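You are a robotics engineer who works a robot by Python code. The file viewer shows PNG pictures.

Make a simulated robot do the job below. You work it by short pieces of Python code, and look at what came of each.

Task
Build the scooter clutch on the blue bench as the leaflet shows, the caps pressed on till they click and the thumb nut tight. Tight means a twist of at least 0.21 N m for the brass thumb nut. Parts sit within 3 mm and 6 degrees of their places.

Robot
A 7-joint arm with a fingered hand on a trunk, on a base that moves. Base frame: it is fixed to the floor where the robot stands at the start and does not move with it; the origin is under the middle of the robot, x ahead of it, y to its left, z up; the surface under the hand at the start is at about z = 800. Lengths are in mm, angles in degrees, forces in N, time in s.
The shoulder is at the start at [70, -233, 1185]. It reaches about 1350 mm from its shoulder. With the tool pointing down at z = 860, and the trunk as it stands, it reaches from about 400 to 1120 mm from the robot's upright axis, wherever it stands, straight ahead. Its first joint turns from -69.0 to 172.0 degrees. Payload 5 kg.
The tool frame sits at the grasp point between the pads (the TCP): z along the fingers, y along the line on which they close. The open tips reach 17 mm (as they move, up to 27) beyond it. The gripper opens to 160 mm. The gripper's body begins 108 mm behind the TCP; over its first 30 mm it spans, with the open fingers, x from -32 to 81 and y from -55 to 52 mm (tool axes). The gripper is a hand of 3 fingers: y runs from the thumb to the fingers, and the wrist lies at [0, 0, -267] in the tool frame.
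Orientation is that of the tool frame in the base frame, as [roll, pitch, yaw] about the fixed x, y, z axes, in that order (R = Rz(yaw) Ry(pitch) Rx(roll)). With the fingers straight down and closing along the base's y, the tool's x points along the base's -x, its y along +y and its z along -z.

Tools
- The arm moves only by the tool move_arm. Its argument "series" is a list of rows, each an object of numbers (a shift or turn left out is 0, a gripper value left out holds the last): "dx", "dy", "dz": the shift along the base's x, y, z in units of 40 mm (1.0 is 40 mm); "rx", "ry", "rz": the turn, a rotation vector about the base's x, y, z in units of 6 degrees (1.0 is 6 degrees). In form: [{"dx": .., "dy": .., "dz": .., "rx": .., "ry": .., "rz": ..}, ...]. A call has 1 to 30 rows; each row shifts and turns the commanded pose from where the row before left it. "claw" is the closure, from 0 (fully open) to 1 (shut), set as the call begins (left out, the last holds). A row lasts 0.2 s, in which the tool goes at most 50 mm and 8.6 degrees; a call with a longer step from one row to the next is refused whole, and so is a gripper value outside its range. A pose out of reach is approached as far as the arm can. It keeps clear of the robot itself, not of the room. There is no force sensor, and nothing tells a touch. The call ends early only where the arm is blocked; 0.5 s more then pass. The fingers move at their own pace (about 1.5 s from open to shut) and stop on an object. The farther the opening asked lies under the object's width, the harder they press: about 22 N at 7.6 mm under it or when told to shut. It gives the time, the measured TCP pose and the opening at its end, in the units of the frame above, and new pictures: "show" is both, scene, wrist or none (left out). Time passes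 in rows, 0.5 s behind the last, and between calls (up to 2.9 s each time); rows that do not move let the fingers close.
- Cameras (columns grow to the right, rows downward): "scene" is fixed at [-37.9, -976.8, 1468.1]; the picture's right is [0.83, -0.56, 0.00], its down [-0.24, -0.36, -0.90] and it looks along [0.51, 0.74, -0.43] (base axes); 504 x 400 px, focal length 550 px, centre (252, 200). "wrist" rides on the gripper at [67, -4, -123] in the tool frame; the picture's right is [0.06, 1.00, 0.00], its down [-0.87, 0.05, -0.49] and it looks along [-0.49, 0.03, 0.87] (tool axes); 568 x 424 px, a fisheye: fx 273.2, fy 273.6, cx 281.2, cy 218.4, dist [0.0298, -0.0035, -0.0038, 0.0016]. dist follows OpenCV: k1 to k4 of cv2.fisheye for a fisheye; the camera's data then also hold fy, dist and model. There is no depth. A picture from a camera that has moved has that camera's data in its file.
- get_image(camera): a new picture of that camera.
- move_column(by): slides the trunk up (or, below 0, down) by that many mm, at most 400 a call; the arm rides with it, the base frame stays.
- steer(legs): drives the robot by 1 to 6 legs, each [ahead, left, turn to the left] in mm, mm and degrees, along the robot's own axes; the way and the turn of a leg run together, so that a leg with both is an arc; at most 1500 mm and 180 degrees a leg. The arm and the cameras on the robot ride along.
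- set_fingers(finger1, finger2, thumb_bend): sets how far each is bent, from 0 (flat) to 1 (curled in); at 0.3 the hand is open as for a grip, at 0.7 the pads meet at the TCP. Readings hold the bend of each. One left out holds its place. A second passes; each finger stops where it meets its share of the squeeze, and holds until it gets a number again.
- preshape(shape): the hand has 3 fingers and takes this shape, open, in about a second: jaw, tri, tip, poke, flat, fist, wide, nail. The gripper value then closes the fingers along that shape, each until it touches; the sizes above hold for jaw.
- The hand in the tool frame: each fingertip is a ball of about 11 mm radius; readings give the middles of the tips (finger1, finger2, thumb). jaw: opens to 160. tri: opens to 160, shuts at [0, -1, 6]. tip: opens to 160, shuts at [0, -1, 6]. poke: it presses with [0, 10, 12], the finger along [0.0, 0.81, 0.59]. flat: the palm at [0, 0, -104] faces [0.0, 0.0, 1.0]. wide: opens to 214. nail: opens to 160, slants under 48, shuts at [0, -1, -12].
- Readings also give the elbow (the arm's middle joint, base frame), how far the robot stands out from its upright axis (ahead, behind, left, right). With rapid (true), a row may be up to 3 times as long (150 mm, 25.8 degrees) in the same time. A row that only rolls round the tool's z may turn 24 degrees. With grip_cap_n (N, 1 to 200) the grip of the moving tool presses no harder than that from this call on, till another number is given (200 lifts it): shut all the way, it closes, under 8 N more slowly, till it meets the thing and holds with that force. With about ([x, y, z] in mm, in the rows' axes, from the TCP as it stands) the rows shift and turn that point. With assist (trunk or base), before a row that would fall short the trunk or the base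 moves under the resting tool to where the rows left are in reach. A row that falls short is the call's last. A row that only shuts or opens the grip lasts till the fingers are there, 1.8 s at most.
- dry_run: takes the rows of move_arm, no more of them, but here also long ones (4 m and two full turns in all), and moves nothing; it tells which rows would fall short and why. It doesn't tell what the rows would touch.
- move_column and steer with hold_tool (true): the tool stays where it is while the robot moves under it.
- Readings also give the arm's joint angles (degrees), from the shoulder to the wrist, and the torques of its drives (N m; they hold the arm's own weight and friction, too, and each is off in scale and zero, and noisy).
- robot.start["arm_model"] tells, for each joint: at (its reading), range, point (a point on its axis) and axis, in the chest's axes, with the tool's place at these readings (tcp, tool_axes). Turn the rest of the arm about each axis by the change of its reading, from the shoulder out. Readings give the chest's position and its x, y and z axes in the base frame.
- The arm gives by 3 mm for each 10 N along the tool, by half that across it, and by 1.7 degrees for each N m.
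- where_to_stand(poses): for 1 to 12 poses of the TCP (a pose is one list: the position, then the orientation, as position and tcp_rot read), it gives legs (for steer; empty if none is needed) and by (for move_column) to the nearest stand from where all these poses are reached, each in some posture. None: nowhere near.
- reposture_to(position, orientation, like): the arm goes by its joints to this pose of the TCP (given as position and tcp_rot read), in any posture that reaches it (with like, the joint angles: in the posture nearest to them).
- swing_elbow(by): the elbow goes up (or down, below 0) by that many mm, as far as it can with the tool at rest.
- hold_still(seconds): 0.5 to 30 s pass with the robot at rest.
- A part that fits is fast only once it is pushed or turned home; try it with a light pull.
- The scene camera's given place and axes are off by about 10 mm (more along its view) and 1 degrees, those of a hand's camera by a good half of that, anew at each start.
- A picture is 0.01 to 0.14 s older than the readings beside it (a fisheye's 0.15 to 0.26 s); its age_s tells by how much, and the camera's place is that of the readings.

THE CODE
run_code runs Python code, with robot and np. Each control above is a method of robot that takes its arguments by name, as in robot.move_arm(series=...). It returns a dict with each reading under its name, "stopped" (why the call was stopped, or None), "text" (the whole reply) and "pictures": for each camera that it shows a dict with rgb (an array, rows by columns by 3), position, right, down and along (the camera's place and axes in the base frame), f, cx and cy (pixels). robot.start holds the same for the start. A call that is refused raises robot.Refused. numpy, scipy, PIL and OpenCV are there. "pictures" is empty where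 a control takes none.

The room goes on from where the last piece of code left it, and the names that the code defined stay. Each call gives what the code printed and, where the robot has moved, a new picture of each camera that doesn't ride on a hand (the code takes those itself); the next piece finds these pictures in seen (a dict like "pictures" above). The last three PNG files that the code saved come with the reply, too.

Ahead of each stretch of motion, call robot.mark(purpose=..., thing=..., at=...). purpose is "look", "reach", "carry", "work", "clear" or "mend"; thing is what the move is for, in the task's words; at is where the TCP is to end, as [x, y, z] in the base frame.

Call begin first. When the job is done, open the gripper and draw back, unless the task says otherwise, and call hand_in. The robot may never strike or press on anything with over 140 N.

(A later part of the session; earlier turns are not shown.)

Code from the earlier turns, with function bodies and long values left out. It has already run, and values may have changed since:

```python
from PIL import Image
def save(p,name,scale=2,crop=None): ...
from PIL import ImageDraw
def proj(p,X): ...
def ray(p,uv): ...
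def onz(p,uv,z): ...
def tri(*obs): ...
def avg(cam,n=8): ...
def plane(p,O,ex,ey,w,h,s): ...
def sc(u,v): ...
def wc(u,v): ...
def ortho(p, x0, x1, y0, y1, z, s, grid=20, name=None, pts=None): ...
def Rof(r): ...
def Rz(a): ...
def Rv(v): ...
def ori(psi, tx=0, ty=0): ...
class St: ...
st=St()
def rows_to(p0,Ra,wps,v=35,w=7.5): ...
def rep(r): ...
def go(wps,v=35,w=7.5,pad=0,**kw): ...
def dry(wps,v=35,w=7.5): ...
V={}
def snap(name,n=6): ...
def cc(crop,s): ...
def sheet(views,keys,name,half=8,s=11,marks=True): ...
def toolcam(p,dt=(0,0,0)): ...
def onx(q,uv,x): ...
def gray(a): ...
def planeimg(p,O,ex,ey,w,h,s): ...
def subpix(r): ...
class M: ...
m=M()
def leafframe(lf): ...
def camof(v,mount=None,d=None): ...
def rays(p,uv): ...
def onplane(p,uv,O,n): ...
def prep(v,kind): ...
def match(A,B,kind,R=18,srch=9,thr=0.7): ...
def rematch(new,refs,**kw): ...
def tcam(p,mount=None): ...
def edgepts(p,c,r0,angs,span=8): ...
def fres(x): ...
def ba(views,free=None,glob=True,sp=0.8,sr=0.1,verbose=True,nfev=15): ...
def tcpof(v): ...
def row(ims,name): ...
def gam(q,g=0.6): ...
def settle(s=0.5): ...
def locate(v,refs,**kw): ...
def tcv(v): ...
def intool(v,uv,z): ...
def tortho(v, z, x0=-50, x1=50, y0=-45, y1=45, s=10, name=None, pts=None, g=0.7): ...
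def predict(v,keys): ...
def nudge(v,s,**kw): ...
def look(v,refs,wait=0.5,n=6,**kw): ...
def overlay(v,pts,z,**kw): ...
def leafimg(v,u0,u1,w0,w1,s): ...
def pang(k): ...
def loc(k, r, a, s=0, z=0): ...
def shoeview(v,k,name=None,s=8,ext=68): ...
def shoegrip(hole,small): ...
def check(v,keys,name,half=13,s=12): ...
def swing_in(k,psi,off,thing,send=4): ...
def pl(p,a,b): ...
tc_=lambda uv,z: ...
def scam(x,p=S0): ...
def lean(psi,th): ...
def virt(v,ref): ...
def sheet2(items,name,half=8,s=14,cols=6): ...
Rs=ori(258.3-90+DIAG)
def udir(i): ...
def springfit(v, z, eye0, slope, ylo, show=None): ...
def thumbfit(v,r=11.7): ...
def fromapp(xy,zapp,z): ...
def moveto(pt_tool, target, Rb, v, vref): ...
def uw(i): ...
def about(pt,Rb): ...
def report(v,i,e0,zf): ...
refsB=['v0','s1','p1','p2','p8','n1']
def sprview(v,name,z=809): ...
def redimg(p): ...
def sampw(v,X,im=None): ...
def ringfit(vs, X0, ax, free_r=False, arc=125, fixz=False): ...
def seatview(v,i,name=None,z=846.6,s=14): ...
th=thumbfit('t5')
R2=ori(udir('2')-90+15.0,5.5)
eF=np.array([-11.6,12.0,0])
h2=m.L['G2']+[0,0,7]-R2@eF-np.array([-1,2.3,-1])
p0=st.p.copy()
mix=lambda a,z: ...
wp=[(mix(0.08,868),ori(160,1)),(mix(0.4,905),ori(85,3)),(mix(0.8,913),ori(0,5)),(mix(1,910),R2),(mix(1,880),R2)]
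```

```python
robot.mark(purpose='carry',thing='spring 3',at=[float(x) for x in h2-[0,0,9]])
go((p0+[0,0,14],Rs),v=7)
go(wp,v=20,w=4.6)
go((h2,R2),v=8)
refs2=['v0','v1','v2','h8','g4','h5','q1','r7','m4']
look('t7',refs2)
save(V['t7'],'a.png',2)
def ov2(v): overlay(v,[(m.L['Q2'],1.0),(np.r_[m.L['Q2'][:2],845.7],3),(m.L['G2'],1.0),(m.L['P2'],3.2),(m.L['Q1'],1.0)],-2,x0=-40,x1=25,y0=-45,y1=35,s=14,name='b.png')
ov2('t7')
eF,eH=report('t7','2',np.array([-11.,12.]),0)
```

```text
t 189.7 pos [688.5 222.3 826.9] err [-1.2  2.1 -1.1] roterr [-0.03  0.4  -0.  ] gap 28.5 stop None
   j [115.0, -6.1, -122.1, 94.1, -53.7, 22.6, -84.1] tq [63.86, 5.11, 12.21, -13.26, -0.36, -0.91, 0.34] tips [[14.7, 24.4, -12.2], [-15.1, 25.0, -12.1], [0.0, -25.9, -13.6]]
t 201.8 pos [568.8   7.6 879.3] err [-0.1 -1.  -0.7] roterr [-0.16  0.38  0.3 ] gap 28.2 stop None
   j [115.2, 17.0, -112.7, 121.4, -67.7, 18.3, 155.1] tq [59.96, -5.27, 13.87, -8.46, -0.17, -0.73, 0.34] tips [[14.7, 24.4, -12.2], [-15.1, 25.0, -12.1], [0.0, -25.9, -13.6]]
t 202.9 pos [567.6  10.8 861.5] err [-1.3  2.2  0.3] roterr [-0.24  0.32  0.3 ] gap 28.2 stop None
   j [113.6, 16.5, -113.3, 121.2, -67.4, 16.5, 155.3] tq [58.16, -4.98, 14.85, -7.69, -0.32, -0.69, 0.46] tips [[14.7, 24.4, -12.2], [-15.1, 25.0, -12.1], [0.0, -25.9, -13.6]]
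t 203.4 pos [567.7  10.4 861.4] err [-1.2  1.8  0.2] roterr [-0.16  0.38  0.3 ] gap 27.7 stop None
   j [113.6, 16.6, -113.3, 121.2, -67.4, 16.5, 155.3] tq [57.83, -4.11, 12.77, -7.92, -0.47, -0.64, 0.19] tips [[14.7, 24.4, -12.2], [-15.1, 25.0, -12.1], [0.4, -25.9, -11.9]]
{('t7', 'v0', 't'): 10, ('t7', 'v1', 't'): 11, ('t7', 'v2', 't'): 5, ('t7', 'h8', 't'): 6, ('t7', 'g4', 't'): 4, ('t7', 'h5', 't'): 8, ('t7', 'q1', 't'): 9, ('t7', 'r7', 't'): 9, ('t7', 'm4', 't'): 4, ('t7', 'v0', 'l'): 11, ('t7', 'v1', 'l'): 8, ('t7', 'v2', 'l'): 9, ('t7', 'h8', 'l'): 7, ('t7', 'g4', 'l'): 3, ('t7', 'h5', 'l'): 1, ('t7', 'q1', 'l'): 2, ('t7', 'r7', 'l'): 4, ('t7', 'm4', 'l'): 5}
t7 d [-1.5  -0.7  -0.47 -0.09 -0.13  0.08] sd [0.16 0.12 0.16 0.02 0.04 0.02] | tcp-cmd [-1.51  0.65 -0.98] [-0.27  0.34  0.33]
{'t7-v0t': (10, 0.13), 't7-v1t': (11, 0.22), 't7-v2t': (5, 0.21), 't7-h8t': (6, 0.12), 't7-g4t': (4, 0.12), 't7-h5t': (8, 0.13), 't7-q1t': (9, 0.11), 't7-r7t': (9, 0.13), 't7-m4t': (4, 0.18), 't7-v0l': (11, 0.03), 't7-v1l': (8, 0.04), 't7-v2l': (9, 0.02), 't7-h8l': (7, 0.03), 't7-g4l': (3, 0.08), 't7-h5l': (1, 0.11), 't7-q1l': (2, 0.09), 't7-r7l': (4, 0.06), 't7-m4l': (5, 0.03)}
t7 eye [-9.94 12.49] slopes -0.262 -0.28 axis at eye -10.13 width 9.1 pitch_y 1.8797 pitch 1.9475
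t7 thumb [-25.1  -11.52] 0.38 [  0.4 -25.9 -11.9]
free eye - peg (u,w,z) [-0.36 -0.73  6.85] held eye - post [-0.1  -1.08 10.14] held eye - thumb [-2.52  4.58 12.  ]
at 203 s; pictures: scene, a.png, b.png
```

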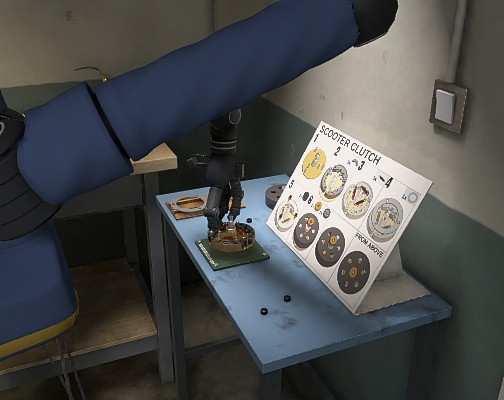

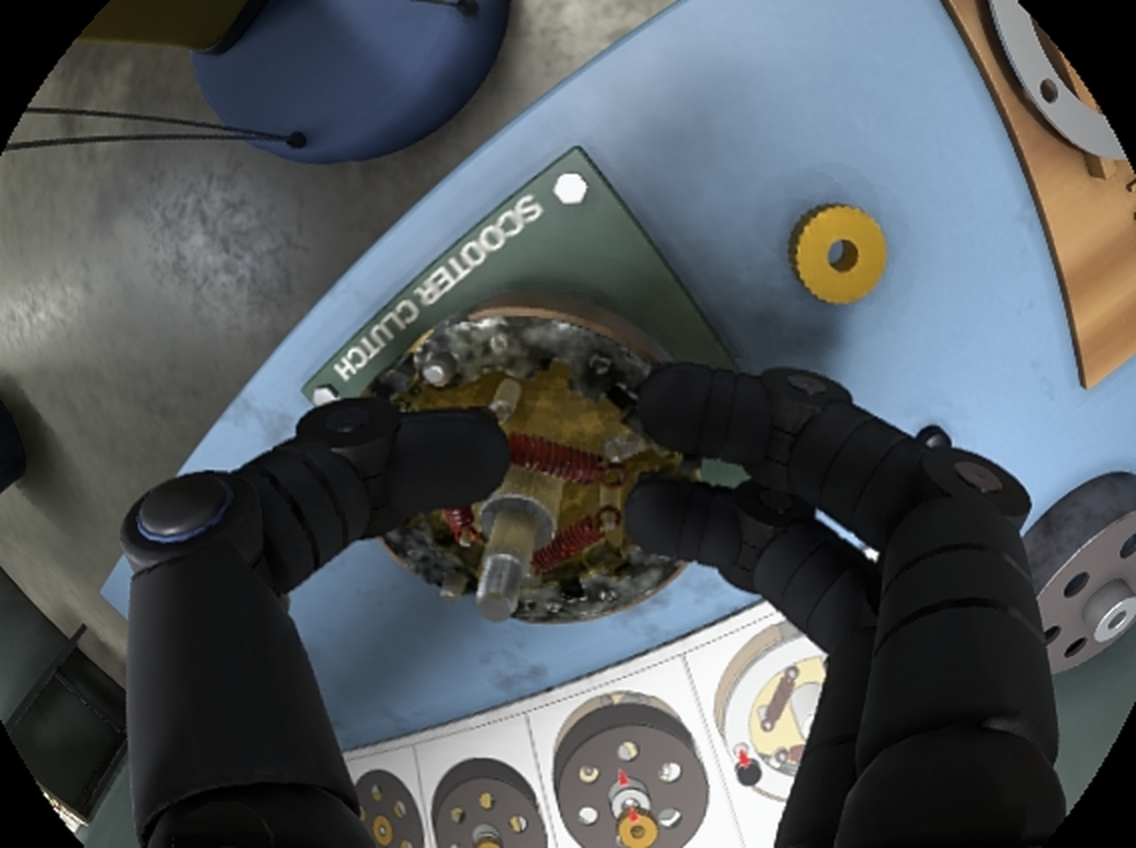

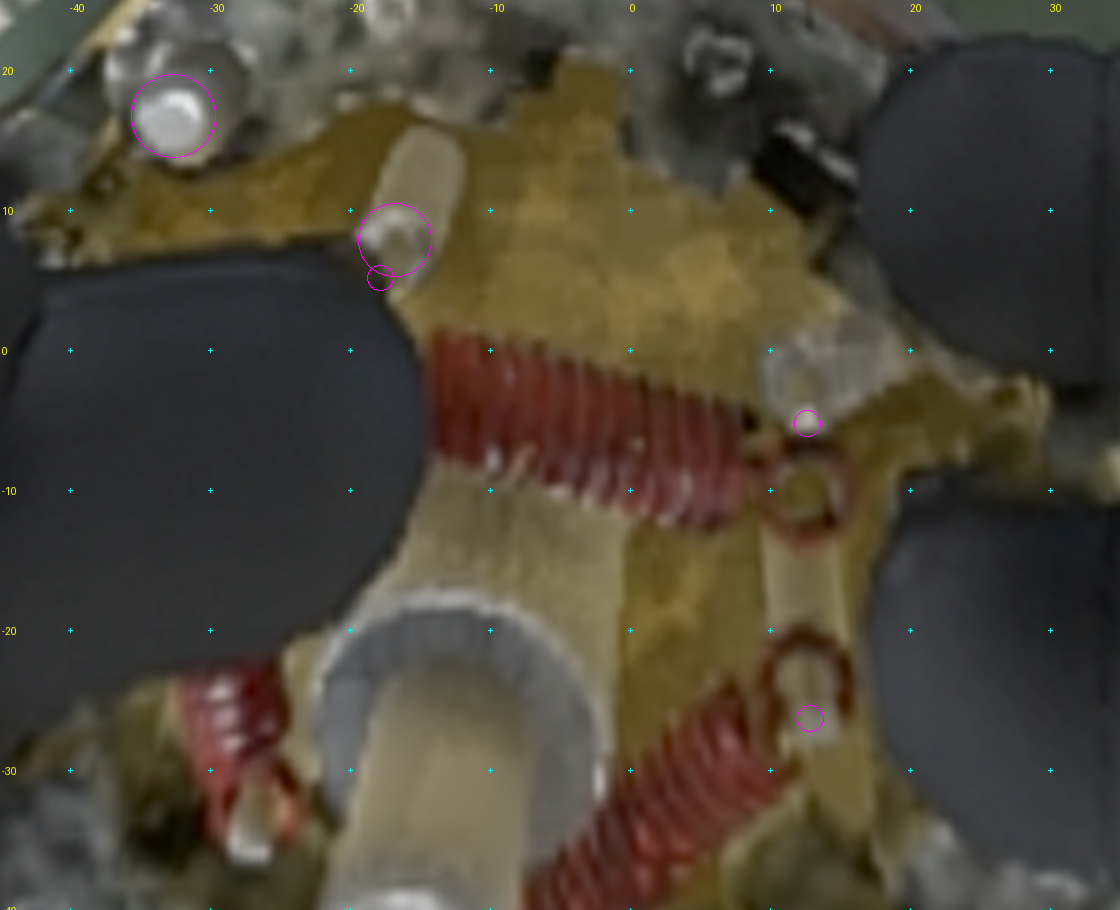

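```python
u_,w_=uw('2')
go((st.p+0.4*u_+0.3*w_+[0,0,-5.2],R2),v=3)
look('t8',refs2+['t7']); ov2('t8')
eF,eH=report('t8','2',np.array([-10.,12.5]),0)
```

```text
t 204.2 pos [566.9  10.4 857.1] err [-2.3  1.4  1.1] roterr [-0.24  0.32  0.3 ] gap 28.0 stop None
   j [113.8, 16.4, -113.9, 121.2, -66.8, 16.3, 155.4] tq [58.25, -3.85, 14.53, -7.83, -0.25, -0.68, 0.15] tips [[14.7, 24.4, -12.2], [-15.1, 25.0, -12.1], [0.1, -25.4, -13.3]]
t 204.7 pos [566.9  10.4 857. ] err [-2.3  1.4  1. ] roterr [-0.16  0.38  0.3 ] gap 28.0 stop None
   j [113.8, 16.4, -113.9, 121.2, -66.8, 16.3, 155.4] tq [58.8, -4.22, 13.18, -7.68, -0.27, -0.66, 0.34] tips [[14.7, 24.4, -12.2], [-15.1, 25.0, -12.1], [0.1, -25.4, -13.3]]
{('t8', 'v0', 't'): 5, ('t8', 'v1', 't'): 8, ('t8', 'v2', 't'): 7, ('t8', 'h8', 't'): 5, ('t8', 'g4', 't'): 4, ('t8', 'h5', 't'): 9, ('t8', 'q1', 't'): 8, ('t8', 'r7', 't'): 7, ('t8', 'm4', 't'): 5, ('t8', 't7', 't'): 14, ('t8', 'v0', 'l'): 9, ('t8', 'v1', 'l'): 6, ('t8', 'v2', 'l'): 7, ('t8', 'h8', 'l'): 7, ('t8', 'g4', 'l'): 2, ('t8', 'q1', 'l'): 2, ('t8', 'r7', 'l'): 4, ('t8', 'm4', 'l'): 4, ('t8', 't7', 'l'): 9}
t8 d [ 0.41  0.45  1.13 -0.03  0.07  0.1 ] sd [0.14 0.12 0.17 0.02 0.04 0.02] | tcp-cmd [-1.89  0.22 -0.86] [-0.29  0.35  0.33]
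{'t8-v0t': (5, 0.12), 't8-v1t': (8, 0.22), 't8-v2t': (7, 0.15), 't8-h8t': (5, 0.11), 't8-g4t': (4, 0.12), 't8-h5t': (9, 0.2), 't8-q1t': (8, 0.14), 't8-r7t': (7, 0.13), 't8-m4t': (5, 0.26), 't8-t7t': (14, 0.1), 't8-v0l': (9, 0.05), 't8-v1l': (6, 0.05), 't8-v2l': (7, 0.05), 't8-h8l': (7, 0.03), 't8-g4l': (2, 0.07), 't8-q1l': (2, 0.06), 't8-r7l': (4, 0.04), 't8-m4l': (4, 0.03), 't8-t7l': (9, 0.03)}
t8 eye [-10.86  12.99] slopes -0.278 -0.287 axis at eye -11.21 width 9.14 pitch_y 2.2222 pitch 2.3092
t8 thumb [-25.08 -12.56] 0.22 [  0.1 -25.4 -13.3]
free eye - peg (u,w,z) [ 0.27 -1.46  1.71] held eye - post [ 0.29 -0.79  6.05] held eye - thumb [-2.42  5.   12.  ]
at 205 s; pictures: scene, b.png
```

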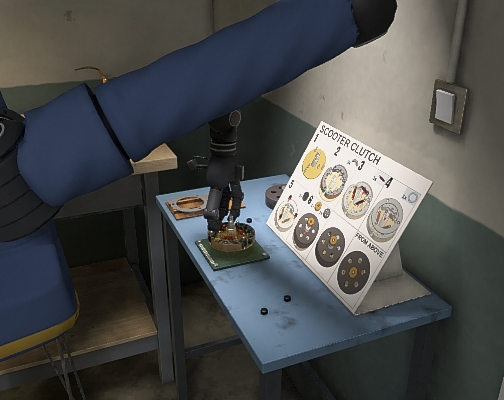

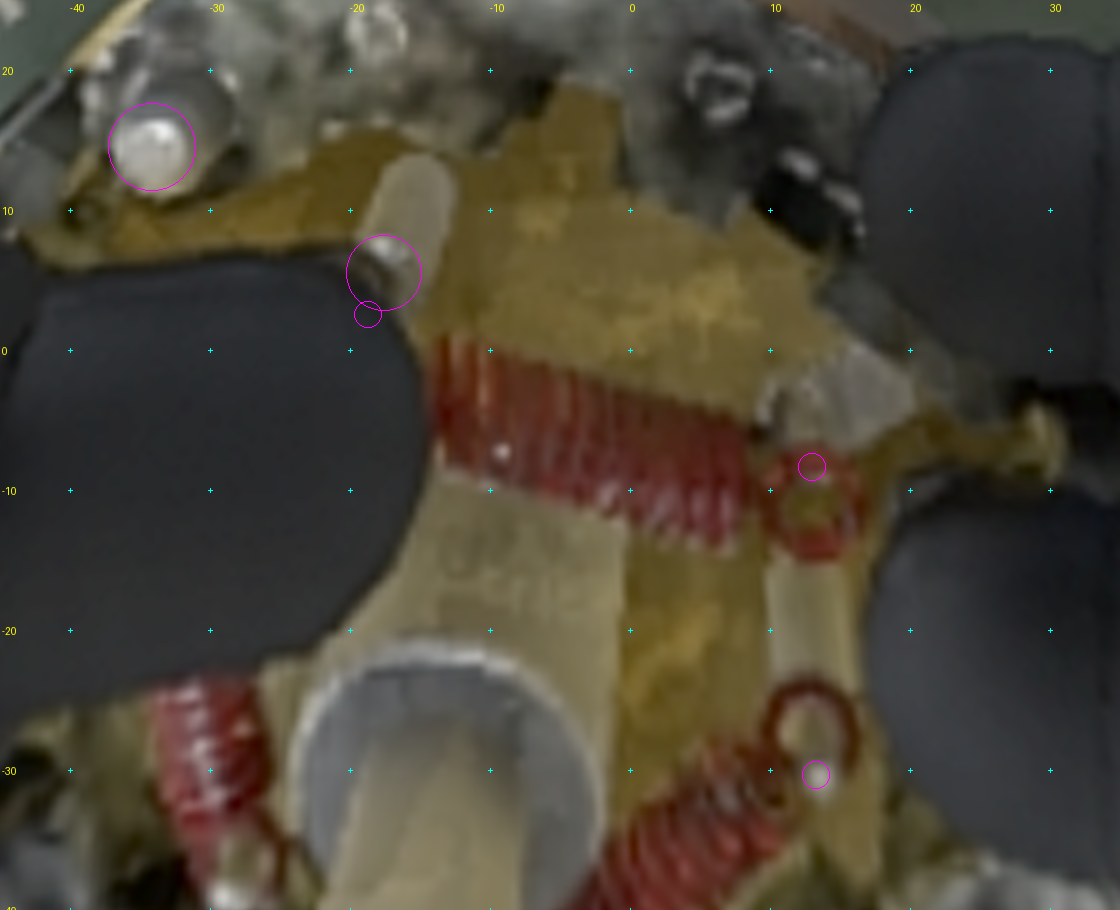

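```python
go([(st.p+0.8*w_+[0,0,-0.8],R2),(st.p+0.8*w_+[0,0,-4.0],R2)],v=2)
look('t9',refs2+['t7']); ov2('t9')
eF,eH=report('t9','2',np.array([-10.,12.5]),0)
P,Rr=tcpof('t9'); d=P-m.L['G2']; print(np.round([d@u_,d@w_,d[2]],2))
```

```text
t 205.5 pos [567.1  11.8 851.3] err [-1.8  2.1 -0.7] roterr [-0.16  0.38  0.3 ] gap 27.9 stop None
   j [113.4, 16.2, -114.0, 121.0, -66.8, 16.0, 155.3] tq [59.32, -3.44, 14.48, -9.41, -0.17, -0.66, 0.46] tips [[14.7, 24.4, -12.2], [-15.1, 25.0, -12.1], [-0.1, -26.6, -12.1]]
t 206.0 pos [567.2  11.9 851.5] err [-1.7  2.2 -0.5] roterr [-0.24  0.32  0.3 ] gap 28.2 stop None
   j [113.4, 16.2, -114.0, 121.0, -66.8, 16.0, 155.3] tq [59.22, -4.38, 13.69, -8.52, -0.27, -0.52, 0.24] tips [[14.7, 24.4, -12.2], [-15.1, 25.0, -12.1], [0.2, -25.5, -12.8]]
{('t9', 'v0', 't'): 6, ('t9', 'v1', 't'): 8, ('t9', 'v2', 't'): 4, ('t9', 'h8', 't'): 5, ('t9', 'g4', 't'): 4, ('t9', 'h5', 't'): 7, ('t9', 'q1', 't'): 9, ('t9', 'r7', 't'): 6, ('t9', 'm4', 't'): 3, ('t9', 't7', 't'): 12, ('t9', 'v0', 'l'): 7, ('t9', 'v1', 'l'): 4, ('t9', 'v2', 'l'): 7, ('t9', 'h8', 'l'): 6, ('t9', 'g4', 'l'): 2, ('t9', 'q1', 'l'): 2, ('t9', 'r7', 'l'): 3, ('t9', 'm4', 'l'): 4, ('t9', 't7', 'l'): 7}
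t9 d [-1.21  0.66  0.82 -0.09  0.01  0.08] sd [0.14 0.13 0.16 0.02 0.04 0.02] | tcp-cmd [-0.91  0.88 -0.66] [-0.29  0.34  0.32]
{'t9-v0t': (6, 0.12), 't9-v1t': (8, 0.15), 't9-v2t': (4, 0.12), 't9-h8t': (5, 0.09), 't9-g4t': (4, 0.08), 't9-h5t': (7, 0.15), 't9-q1t': (9, 0.12), 't9-r7t': (6, 0.13), 't9-m4t': (3, 0.21), 't9-t7t': (12, 0.07), 't9-v0l': (7, 0.04), 't9-v1l': (4, 0.07), 't9-v2l': (7, 0.03), 't9-h8l': (6, 0.05), 't9-g4l': (2, 0.1), 't9-q1l': (2, 0.03), 't9-r7l': (3, 0.05), 't9-m4l': (4, 0.01), 't9-t7l': (7, 0.03)}
t9 eye [-10.7   12.27] slopes -0.26 -0.311 axis at eye -11.07 width 9.13 pitch_y 2.2222 pitch 2.3109
t9 thumb [-25.5  -12.07] 0.26 [  0.2 -25.5 -12.8]
free eye - peg (u,w,z) [ 0.67 -0.44 -2.  ] held eye - post [0.81 0.02 1.83] held eye - thumb [-2.49  4.79 12.  ]
[-14.57   7.86  -0.71]
at 206 s; pictures: scene, b.png
```

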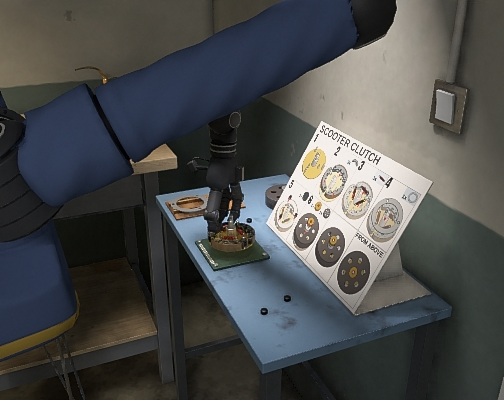

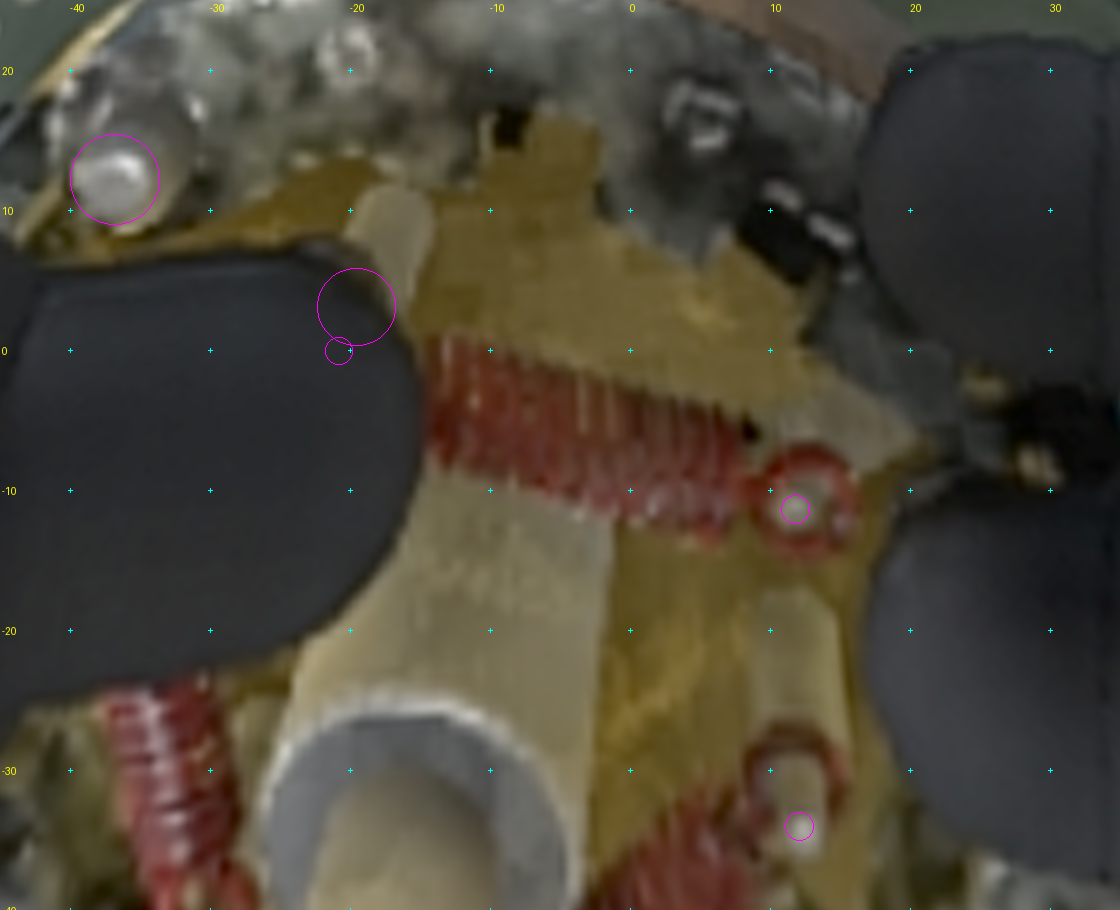

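```python
Rn=ori(udir('2')-90+15.0+2.3,5.0)
go((about(np.array([-11.,12.,0]),Rn)+[0,0,-0.3]-0.3*u_,Rn),v=2,w=1.2)
r=robot.move_arm(series=[{'dx':0.0}]*3,claw=1-34/160,grip_cap_n=3); rep(r)
look('t10',refs2+['t7']); ov2('t10')
eF,eH=report('t10','2',np.array([-10.,12.5]),0)
P,Rr=tcpof('t10'); d=P-m.L['G2']; print(np.round([d@u_,d@w_,d[2]],2))
```

```text
t 206.9 pos [567.7  10.7 851.1] err [-0.8  1.7 -0.4] roterr [-0.19  0.23 -0.1 ] gap 28.3 stop None
   j [113.5, 16.3, -114.1, 121.6, -66.5, 15.1, 153.7] tq [60.07, -3.2, 13.71, -9.16, -0.15, -0.81, 0.15] tips [[14.7, 24.4, -12.2], [-14.4, 23.4, -12.2], [0.2, -26.0, -13.7]]
t 208.0 pos [567.8  10.7 851.5] err [-0.7  1.7 -0. ] roterr [-0.2   0.09 -0.1 ] gap 34.3 stop None
   j [113.5, 16.4, -114.1, 121.6, -66.5, 15.0, 153.7] tq [57.89, -4.27, 12.97, -7.37, 0.09, -1.01, 0.26] tips [[14.9, 26.3, -12.3], [-14.8, 26.9, -12.0], [1.0, -29.3, -12.9]]
t 208.5 pos [567.8  10.7 851.6] err [-0.7  1.7  0.1] roterr [-0.2   0.09 -0.1 ] gap 34.3 stop None
   j [113.5, 16.4, -114.0, 121.6, -66.5, 15.0, 153.7] tq [56.91, -4.24, 13.0, -7.78, -0.2, -0.93, 0.18] tips [[14.9, 26.3, -12.3], [-14.8, 26.9, -12.0], [1.0, -29.3, -12.9]]
{('t10', 'v0', 't'): 5, ('t10', 'v1', 't'): 6, ('t10', 'v2', 't'): 7, ('t10', 'h8', 't'): 1, ('t10', 'g4', 't'): 4, ('t10', 'h5', 't'): 6, ('t10', 'q1', 't'): 11, ('t10', 'r7', 't'): 5, ('t10', 'm4', 't'): 5, ('t10', 't7', 't'): 11, ('t10', 'v0', 'l'): 7, ('t10', 'v1', 'l'): 5, ('t10', 'v2', 'l'): 8, ('t10', 'h8', 'l'): 7, ('t10', 'g4', 'l'): 2, ('t10', 'q1', 'l'): 2, ('t10', 'r7', 'l'): 4, ('t10', 'm4', 'l'): 5, ('t10', 't7', 'l'): 8}
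t10 d [ 0.76 -0.92 -0.28 -0.04  0.03  0.1 ] sd [0.14 0.14 0.18 0.02 0.05 0.02] | tcp-cmd [-0.47  0.82 -0.79] [-0.2  -0.03  0.01]
{'t10-v0t': (5, 0.12), 't10-v1t': (6, 0.23), 't10-v2t': (7, 0.16), 't10-h8t': (1, 0.08), 't10-g4t': (4, 0.16), 't10-h5t': (6, 0.24), 't10-q1t': (11, 0.19), 't10-r7t': (5, 0.16), 't10-m4t': (5, 0.31), 't10-t7t': (11, 0.06), 't10-v0l': (7, 0.03), 't10-v1l': (5, 0.04), 't10-v2l': (8, 0.02), 't10-h8l': (7, 0.02), 't10-g4l': (2, 0.07), 't10-q1l': (2, 0.03), 't10-r7l': (4, 0.07), 't10-m4l': (5, 0.02), 't10-t7l': (8, 0.02)}
t10 eye [-9.56 12.58] slopes -0.247 -0.234 axis at eye -9.77 width 9.22 pitch_y 2.1186 pitch 2.1791
t10 thumb [-28.32 -12.38] 0.29 [  1.  -29.3 -12.9]
free eye - peg (u,w,z) [ 0.71  0.49 -2.35] held eye - post [ 0.8  -1.51  1.32] held eye - thumb [-2.53  7.51 12.  ]
[-14.78   7.05  -1.24]
at 209 s; pictures: scene, b.png
```

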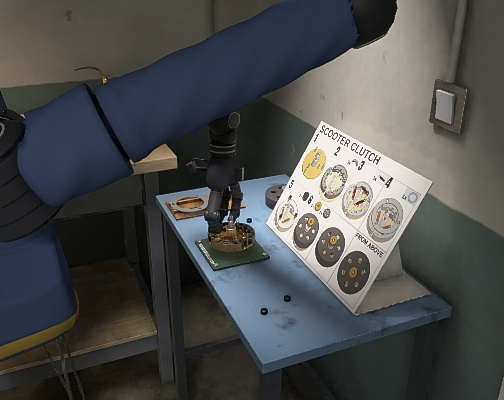

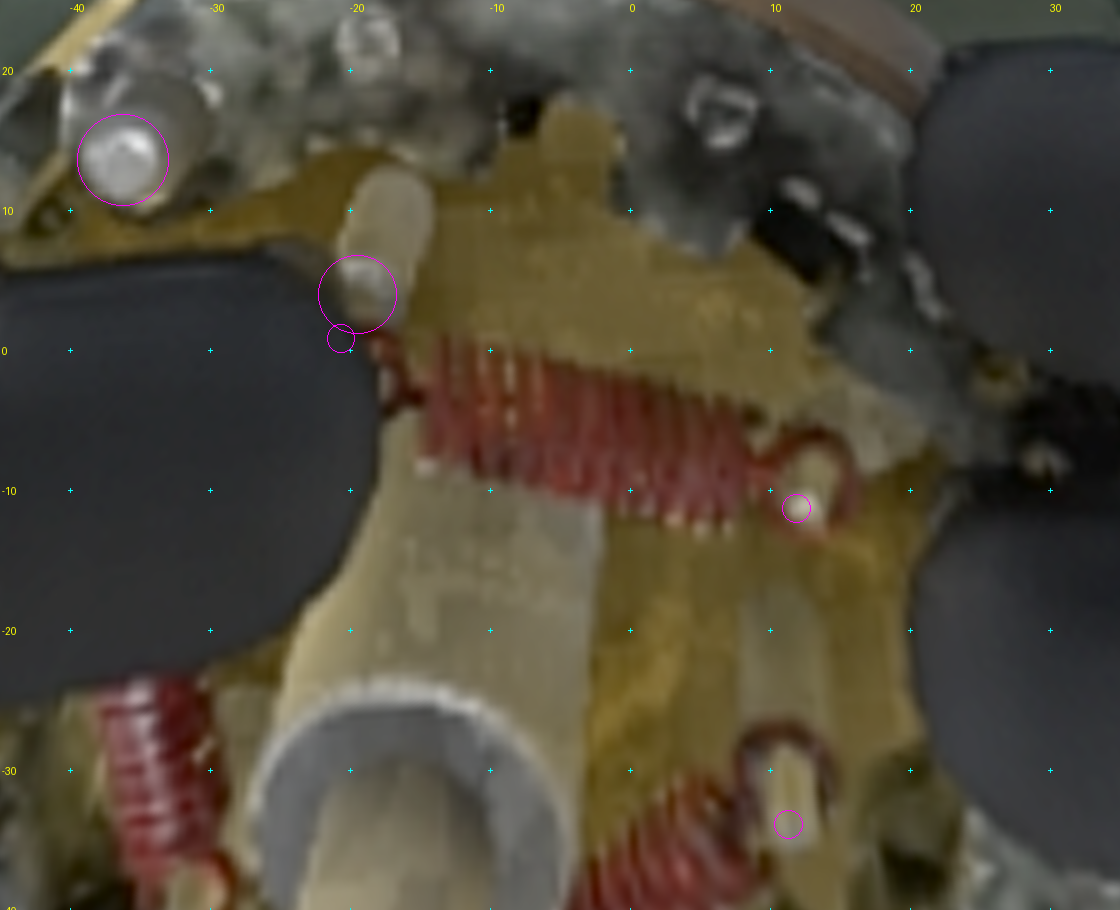

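```python
Rn=ori(udir('2')-90+15.0+2.3,2.3)
go((about(np.array([0.,3.,0]),Rn)+0.3*w_,Rn),v=2,w=1.4)
look('t11',refs2+['t7']); eF,eH=report('t11','2',np.array([-9.5,12.5]),0)
P,Rr=tcpof('t11'); d=P+Rr@eH-m.L['Q2']
if -2.0<d@w_<-0.2 and abs(d@u_)<1.4:
    robot.mark(purpose='clear',thing='spring 3',at=[float(x) for x in st.p])
    r=robot.move_arm(series=[{'dx':0.0}]*3,claw=1-44/160,grip_cap_n=3); rep(r)
    look('t12',refs2+['t7']); seatview('t12','2','a.png'); ov2('t12')
else: ov2('t11')
```

```text
t 209.2 pos [567.9  11.5 851.9] err [-0.5  2.2  0.5] roterr [-0.14  0.02  0.1 ] gap 34.1 stop None
   j [113.5, 17.3, -113.7, 123.2, -65.7, 12.2, 154.7] tq [57.44, -4.59, 11.67, -8.1, -0.28, -1.2, 0.13] tips [[14.9, 26.3, -12.3], [-14.6, 28.1, -11.8], [1.0, -29.3, -12.9]]
t 209.7 pos [568.1  11.3 851.5] err [-0.3  2.   0.1] roterr [-0.27  0.17 -0.  ] gap 34.3 stop None
   j [113.5, 17.4, -113.8, 123.2, -65.7, 12.2, 154.6] tq [56.71, -3.18, 13.1, -7.61, -0.38, -0.84, 0.21] tips [[14.9, 26.3, -12.3], [-14.6, 28.1, -11.8], [1.0, -29.3, -12.9]]
{('t11', 'v0', 't'): 8, ('t11', 'v1', 't'): 9, ('t11', 'v2', 't'): 7, ('t11', 'h8', 't'): 5, ('t11', 'g4', 't'): 5, ('t11', 'h5', 't'): 9, ('t11', 'q1', 't'): 11, ('t11', 'r7', 't'): 7, ('t11', 'm4', 't'): 4, ('t11', 't7', 't'): 11, ('t11', 'v0', 'l'): 8, ('t11', 'v1', 'l'): 7, ('t11', 'v2', 'l'): 9, ('t11', 'h8', 'l'): 7, ('t11', 'g4', 'l'): 1, ('t11', 'q1', 'l'): 2, ('t11', 'r7', 'l'): 5, ('t11', 'm4', 'l'): 6, ('t11', 't7', 'l'): 9}
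t11 d [-0.64 -0.2  -0.41 -0.02 -0.06  0.19] sd [0.13 0.14 0.17 0.02 0.04 0.02] | tcp-cmd [-0.38  1.11 -0.55] [-0.25  0.01  0.04]
{'t11-v0t': (8, 0.16), 't11-v1t': (9, 0.14), 't11-v2t': (7, 0.12), 't11-h8t': (5, 0.06), 't11-g4t': (5, 0.19), 't11-h5t': (9, 0.18), 't11-q1t': (11, 0.14), 't11-r7t': (7, 0.12), 't11-m4t': (4, 0.31), 't11-t7t': (11, 0.04), 't11-v0l': (8, 0.05), 't11-v1l': (7, 0.06), 't11-v2l': (9, 0.03), 't11-h8l': (7, 0.02), 't11-g4l': (1, 0.03), 't11-q1l': (2, 0.05), 't11-r7l': (5, 0.05), 't11-m4l': (6, 0.02), 't11-t7l': (9, 0.03)}
t11 eye [-9.56 11.72] slopes -0.253 -0.275 axis at eye -10.03 width 9.26 pitch_y 1.8727 pitch 1.9369
t11 thumb [-28.11 -12.04] 0.43 [  1.  -29.3 -12.9]
free eye - peg (u,w,z) [ 0.09  0.79 -1.63] held eye - post [ 0.13 -0.71  0.14] held eye - thumb [-2.01  6.67 12.  ]
t 211.0 pos [568.2  11.3 851.5] err [-0.2  2.   0.1] roterr [-0.27  0.17 -0.  ] gap 43.7 stop None
   j [113.5, 17.4, -113.8, 123.2, -65.7, 12.2, 154.6] tq [56.76, -6.46, 12.86, -8.4, -0.18, -0.46, 0.18] tips [[14.5, 32.6, -11.7], [-15.2, 33.6, -11.5], [0.3, -33.3, -13.1]]
t 211.5 pos [567.7  11.7 850.4] err [-0.7  2.4 -1. ] roterr [-0.27  0.17 -0.  ] gap 42.9 stop None
   j [113.5, 17.3, -113.8, 123.2, -65.7, 12.3, 154.6] tq [57.4, -3.71, 12.79, -9.2, -0.2, -0.68, 0.31] tips [[14.5, 32.6, -11.7], [-15.5, 33.6, -11.8], [0.3, -33.3, -13.1]]
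{('t12', 'v0', 't'): 5, ('t12', 'v1', 't'): 6, ('t12', 'v2', 't'): 4, ('t12', 'h8', 't'): 5, ('t12', 'g4', 't'): 2, ('t12', 'h5', 't'): 5, ('t12', 'q1', 't'): 5, ('t12', 'r7', 't'): 6, ('t12', 'm4', 't'): 4, ('t12', 't7', 't'): 9, ('t12', 'v0', 'l'): 7, ('t12', 'v1', 'l'): 5, ('t12', 'v2', 'l'): 8, ('t12', 'h8', 'l'): 5, ('t12', 'g4', 'l'): 1, ('t12', 'h5', 'l'): 1, ('t12', 'q1', 'l'): 2, ('t12', 'r7', 'l'): 3, ('t12', 'm4', 'l'): 6, ('t12', 't7', 'l'): 7}
t12 d [-0.31 -0.3  -0.52 -0.02  0.01  0.15] sd [0.15 0.15 0.18 0.02 0.05 0.02] | tcp-cmd [-0.14  0.94 -0.94] [-0.27  0.13 -0.  ]
{'t12-v0t': (5, 0.09), 't12-v1t': (6, 0.17), 't12-v2t': (4, 0.11), 't12-h8t': (5, 0.12), 't12-g4t': (2, 0.13), 't12-h5t': (5, 0.12), 't12-q1t': (5, 0.08), 't12-r7t': (6, 0.12), 't12-m4t': (4, 0.2), 't12-t7t': (9, 0.04), 't12-v0l': (7, 0.04), 't12-v1l': (5, 0.05), 't12-v2l': (8, 0.04), 't12-h8l': (5, 0.03), 't12-g4l': (1, 0.08), 't12-h5l': (1, 0.31), 't12-q1l': (2, 0.05), 't12-r7l': (3, 0.08), 't12-m4l': (6, 0.03), 't12-t7l': (7, 0.04)}
at 212 s; pictures: scene, a.png, b.png
```

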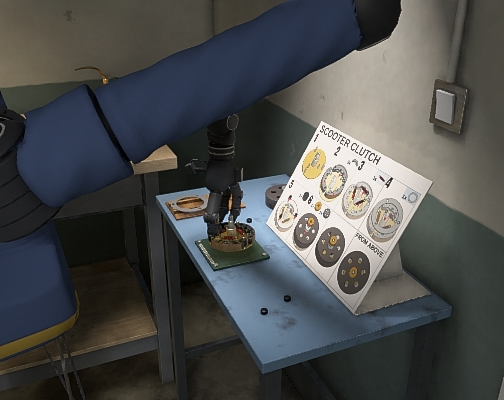

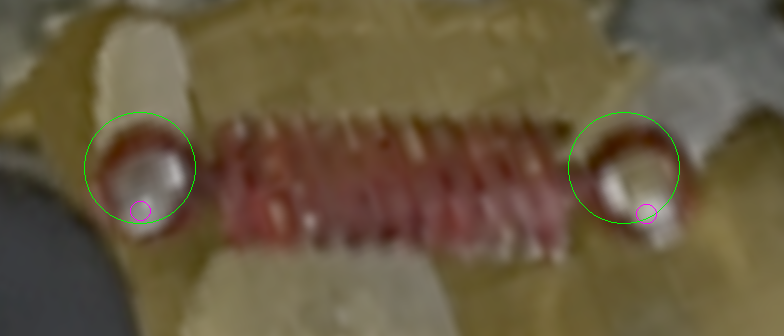

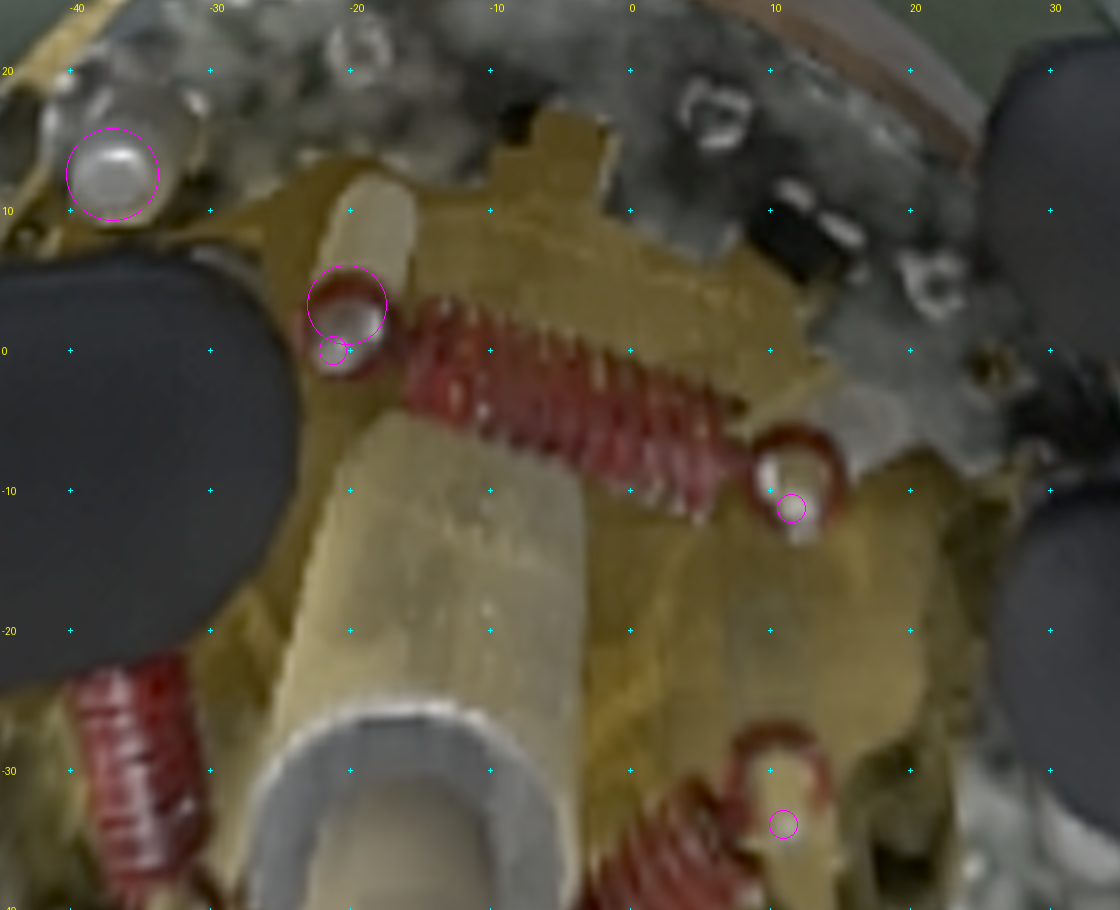

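```python
def gray(v): return V[v]['rgb'].astype(float).mean(2)
def blu(v): a=V[v]['rgb'].astype(float); return (a[...,2]+10)/(a[...,0]+10)
ims=[]
for v in ['r1','t1','t6','m4','r7','v0']:
    ims.append(ortho(gam(camof(v)),540,665,178,303,814,4,10))
W,H=ims[0].size; o=Image.new('RGB',(W*3,H*2))
for i,im in enumerate(ims): o.paste(im,((i%3)*W,(i//3)*H))
o.save('a.png'); save(V['t1'],'b.png',2)
```

```text
at 212 s; pictures: a.png, b.png
```

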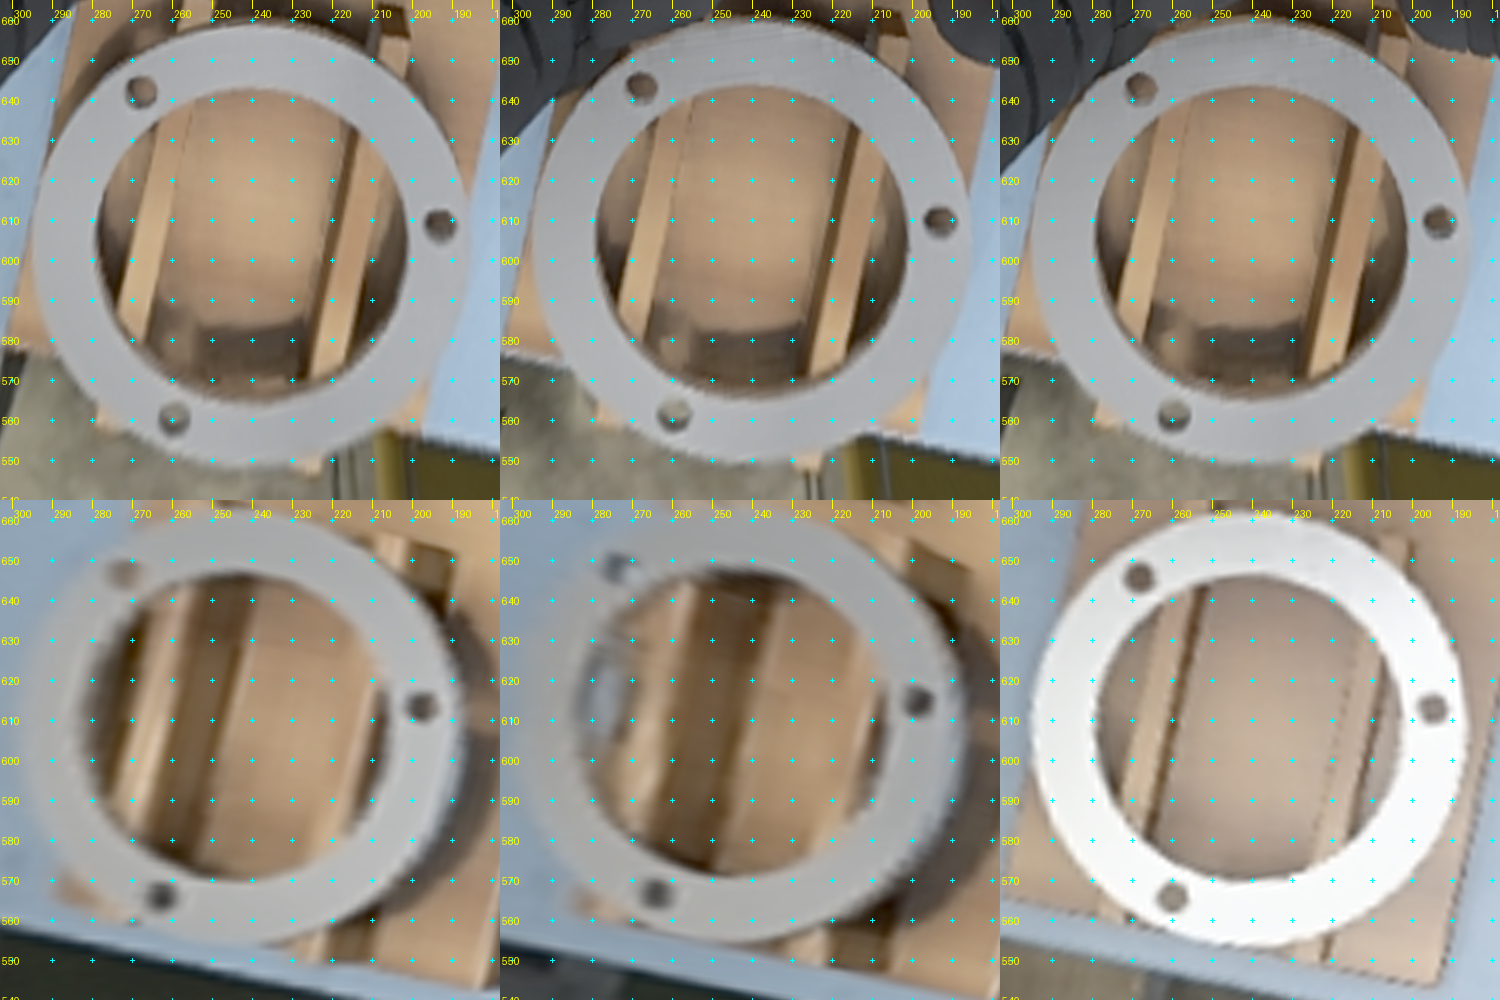

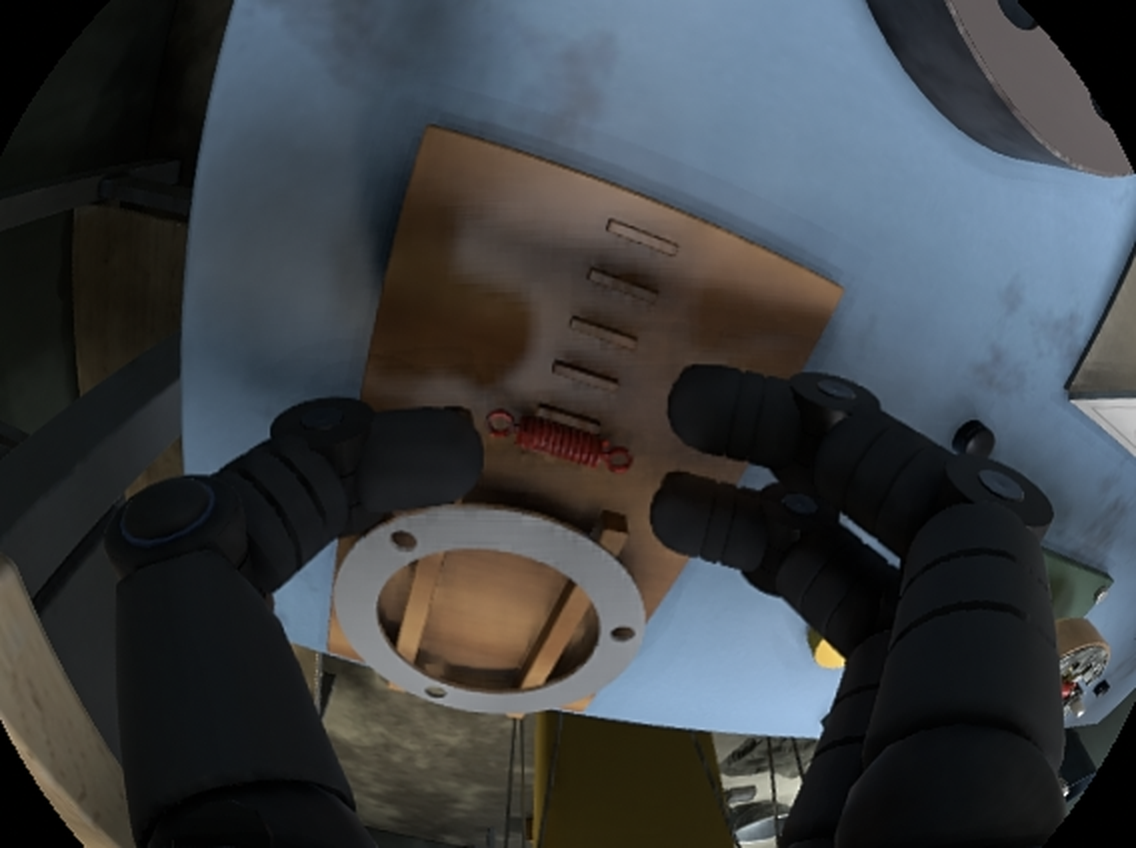

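```python
def px2(i,u,w): return np.array([665-(w-(i//3)*500)/4,303-(u-(i%3)*500)/4,814])
obs={'r1':(0,[(141,91),(174,419),(440,226)]),'t1':(1,[(641,88),(674,415),(939,221)]),'t6':(2,[(1141,88),(1173,415),(1438,221)]),'m4':(3,[(123,573),(162,897),(421,707)]),'r7':(4,[(617,567),(656,893),(917,703)]),'v0':(5,[(1140,577),(1172,897),(1433,709)])}
HR=[]
for k in range(3):
    X=tri(*[(camof(v),proj(camof(v),px2(i,*h[k]))) for v,(i,h) in obs.items()]); print(X); HR.append(np.array(X[0] if isinstance(X,tuple) else X))
HR=np.array(HR); cR=HR.mean(0); print(cR,np.linalg.norm(HR-cR,axis=1),np.degrees(np.arctan2(*(HR-cR)[:,1::-1].T)))
PP=np.array([m.L['P%d'%i] for i in (1,2,3)]); print(PP.mean(0),np.linalg.norm(PP-PP.mean(0),axis=1),np.degrees(np.arctan2(*(PP-PP.mean(0))[:,1::-1].T)))
ims=[]
for v in ['r1','t6','v0']:
    im=ortho(gam(camof(v)),545,670,178,303,cR[2],4.5,10); d=ImageDraw.Draw(im)
    for X,r in [(cR,53.5),(cR,38)]+[(h,3.8) for h in HR]:
        u,w=(303-X[1])*4.5,(670-X[0])*4.5; d.ellipse([u-r*4.5,w-r*4.5,u+r*4.5,w+r*4.5],outline=(255,0,255))
    ims.append(im)
row(ims,'a.png')
```

```text
(array([645.7, 266.9, 817. ]), [array([-0.2, -0.1]), array([0.1, 0.1]), array([0. , 0.2]), array([-0., -0.]), array([ 0., -0.]), array([0. , 0.1])])
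(array([565.8, 258.8, 816.7]), [array([-0.1, -0.5]), array([ 0.1, -0.2]), array([ 0.4, -0.1]), array([0.1, 0.3]), array([0.1, 0.2]), array([-0.1, -0.2])])
(array([612.7, 194.1, 816.6]), [array([-0.4, -0.5]), array([-0. ,  0.2]), array([0.3, 0.3]), array([0., 0.]), array([-0.1,  0. ]), array([-0.1, -0.1])])
[608.06666667 239.93333333 816.76666667] [46.29820011 46.28635508 46.06723347] [ 35.62399544 155.94534182 -84.22752794]
[573.73465196 -20.13849187 857.17324244] [46.15613493 46.24503463 46.22871957] [ 35.93497565 155.89477224 -83.98972184]
at 212 s; pictures: a.png
```

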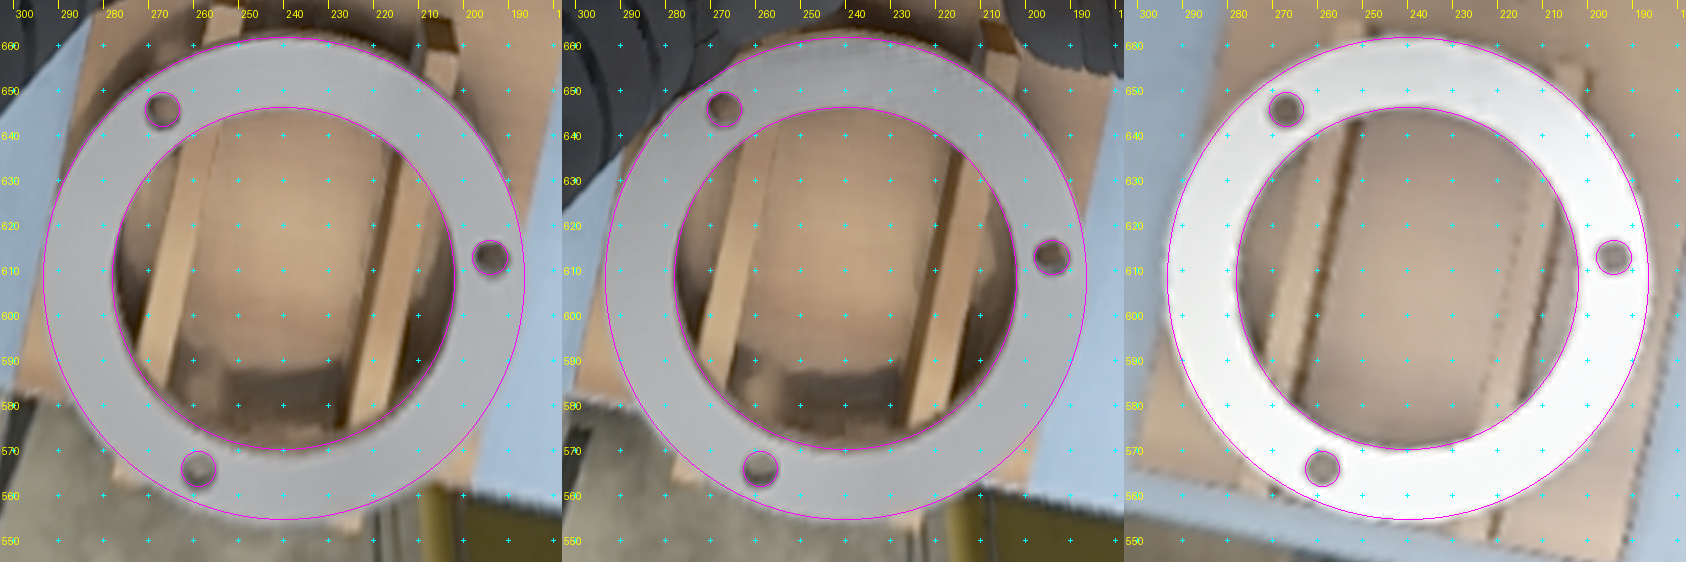

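```python
robot.mark(purpose='clear',thing='spring 3',at=[float(st.p[0]),float(st.p[1]),895.0])
go((st.p+[0,3,45],ori(-48,0)),v=18)
look('u0',refs2+['t7'])
ims=[seatview('u0','1'),seatview('u0','2'),seatview('u0','3')]
W,H=ims[0].size; o=Image.new('RGB',(W,H*3))
for i,im in enumerate(ims): o.paste(im,(0,i*H))
o.save('b.png'); shoeview('u0',['P1','P2','P3'],'c.png')
```

```text
t 212.5 pos [566.7  14.6 898.4] err [-1.7  2.3  2. ] roterr [0.08 0.21 0.2 ] gap 43.0 stop None
   j [117.0, 19.0, -111.2, 125.1, -65.9, 14.2, 152.0] tq [55.83, -6.28, 13.51, -8.15, -0.11, -0.58, 0.35] tips [[14.5, 32.6, -11.7], [-15.5, 33.6, -11.8], [0.3, -33.3, -13.1]]
t 213.0 pos [566.8  14.9 898. ] err [-1.6  2.6  1.6] roterr [0.01 0.28 0.2 ] gap 43.0 stop None
   j [116.9, 19.0, -111.2, 125.0, -65.9, 14.2, 152.0] tq [56.74, -4.96, 14.69, -9.86, -0.19, -0.86, 0.32] tips [[14.5, 32.6, -11.7], [-15.5, 33.6, -11.8], [0.3, -33.3, -13.1]]
Traceback (most recent call last):
  File "code18", line 4, in locate
    rematch([v],refs,**kw); ba(refs+[v],free=[v],glob=False)
    ~~~~~~~^^^^^^^^^^^^^^^
  File "code12", line 53, in rematch
    P={v:prep(v,kind) for v in set(new)|set(refs)}
         ~~~~^^^^^^^^
  File "code12", line 32, in prep
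    g=gray(a)/255; dark=(cv2.GaussianBlur(gray(a),(0,0),1)<42).astype(np.uint8); dark=cv2.morphologyEx(dark,cv2.MORPH_OPEN,np.ones((15,15)))
      ~~~~^^^
  File "code107", line 2, in gray
    def gray(v): return V[v]['rgb'].astype(float).mean(2)
                        ~^^^
TypeError: unhashable type: 'numpy.ndarray'
at 213 s; pictures: scene
```

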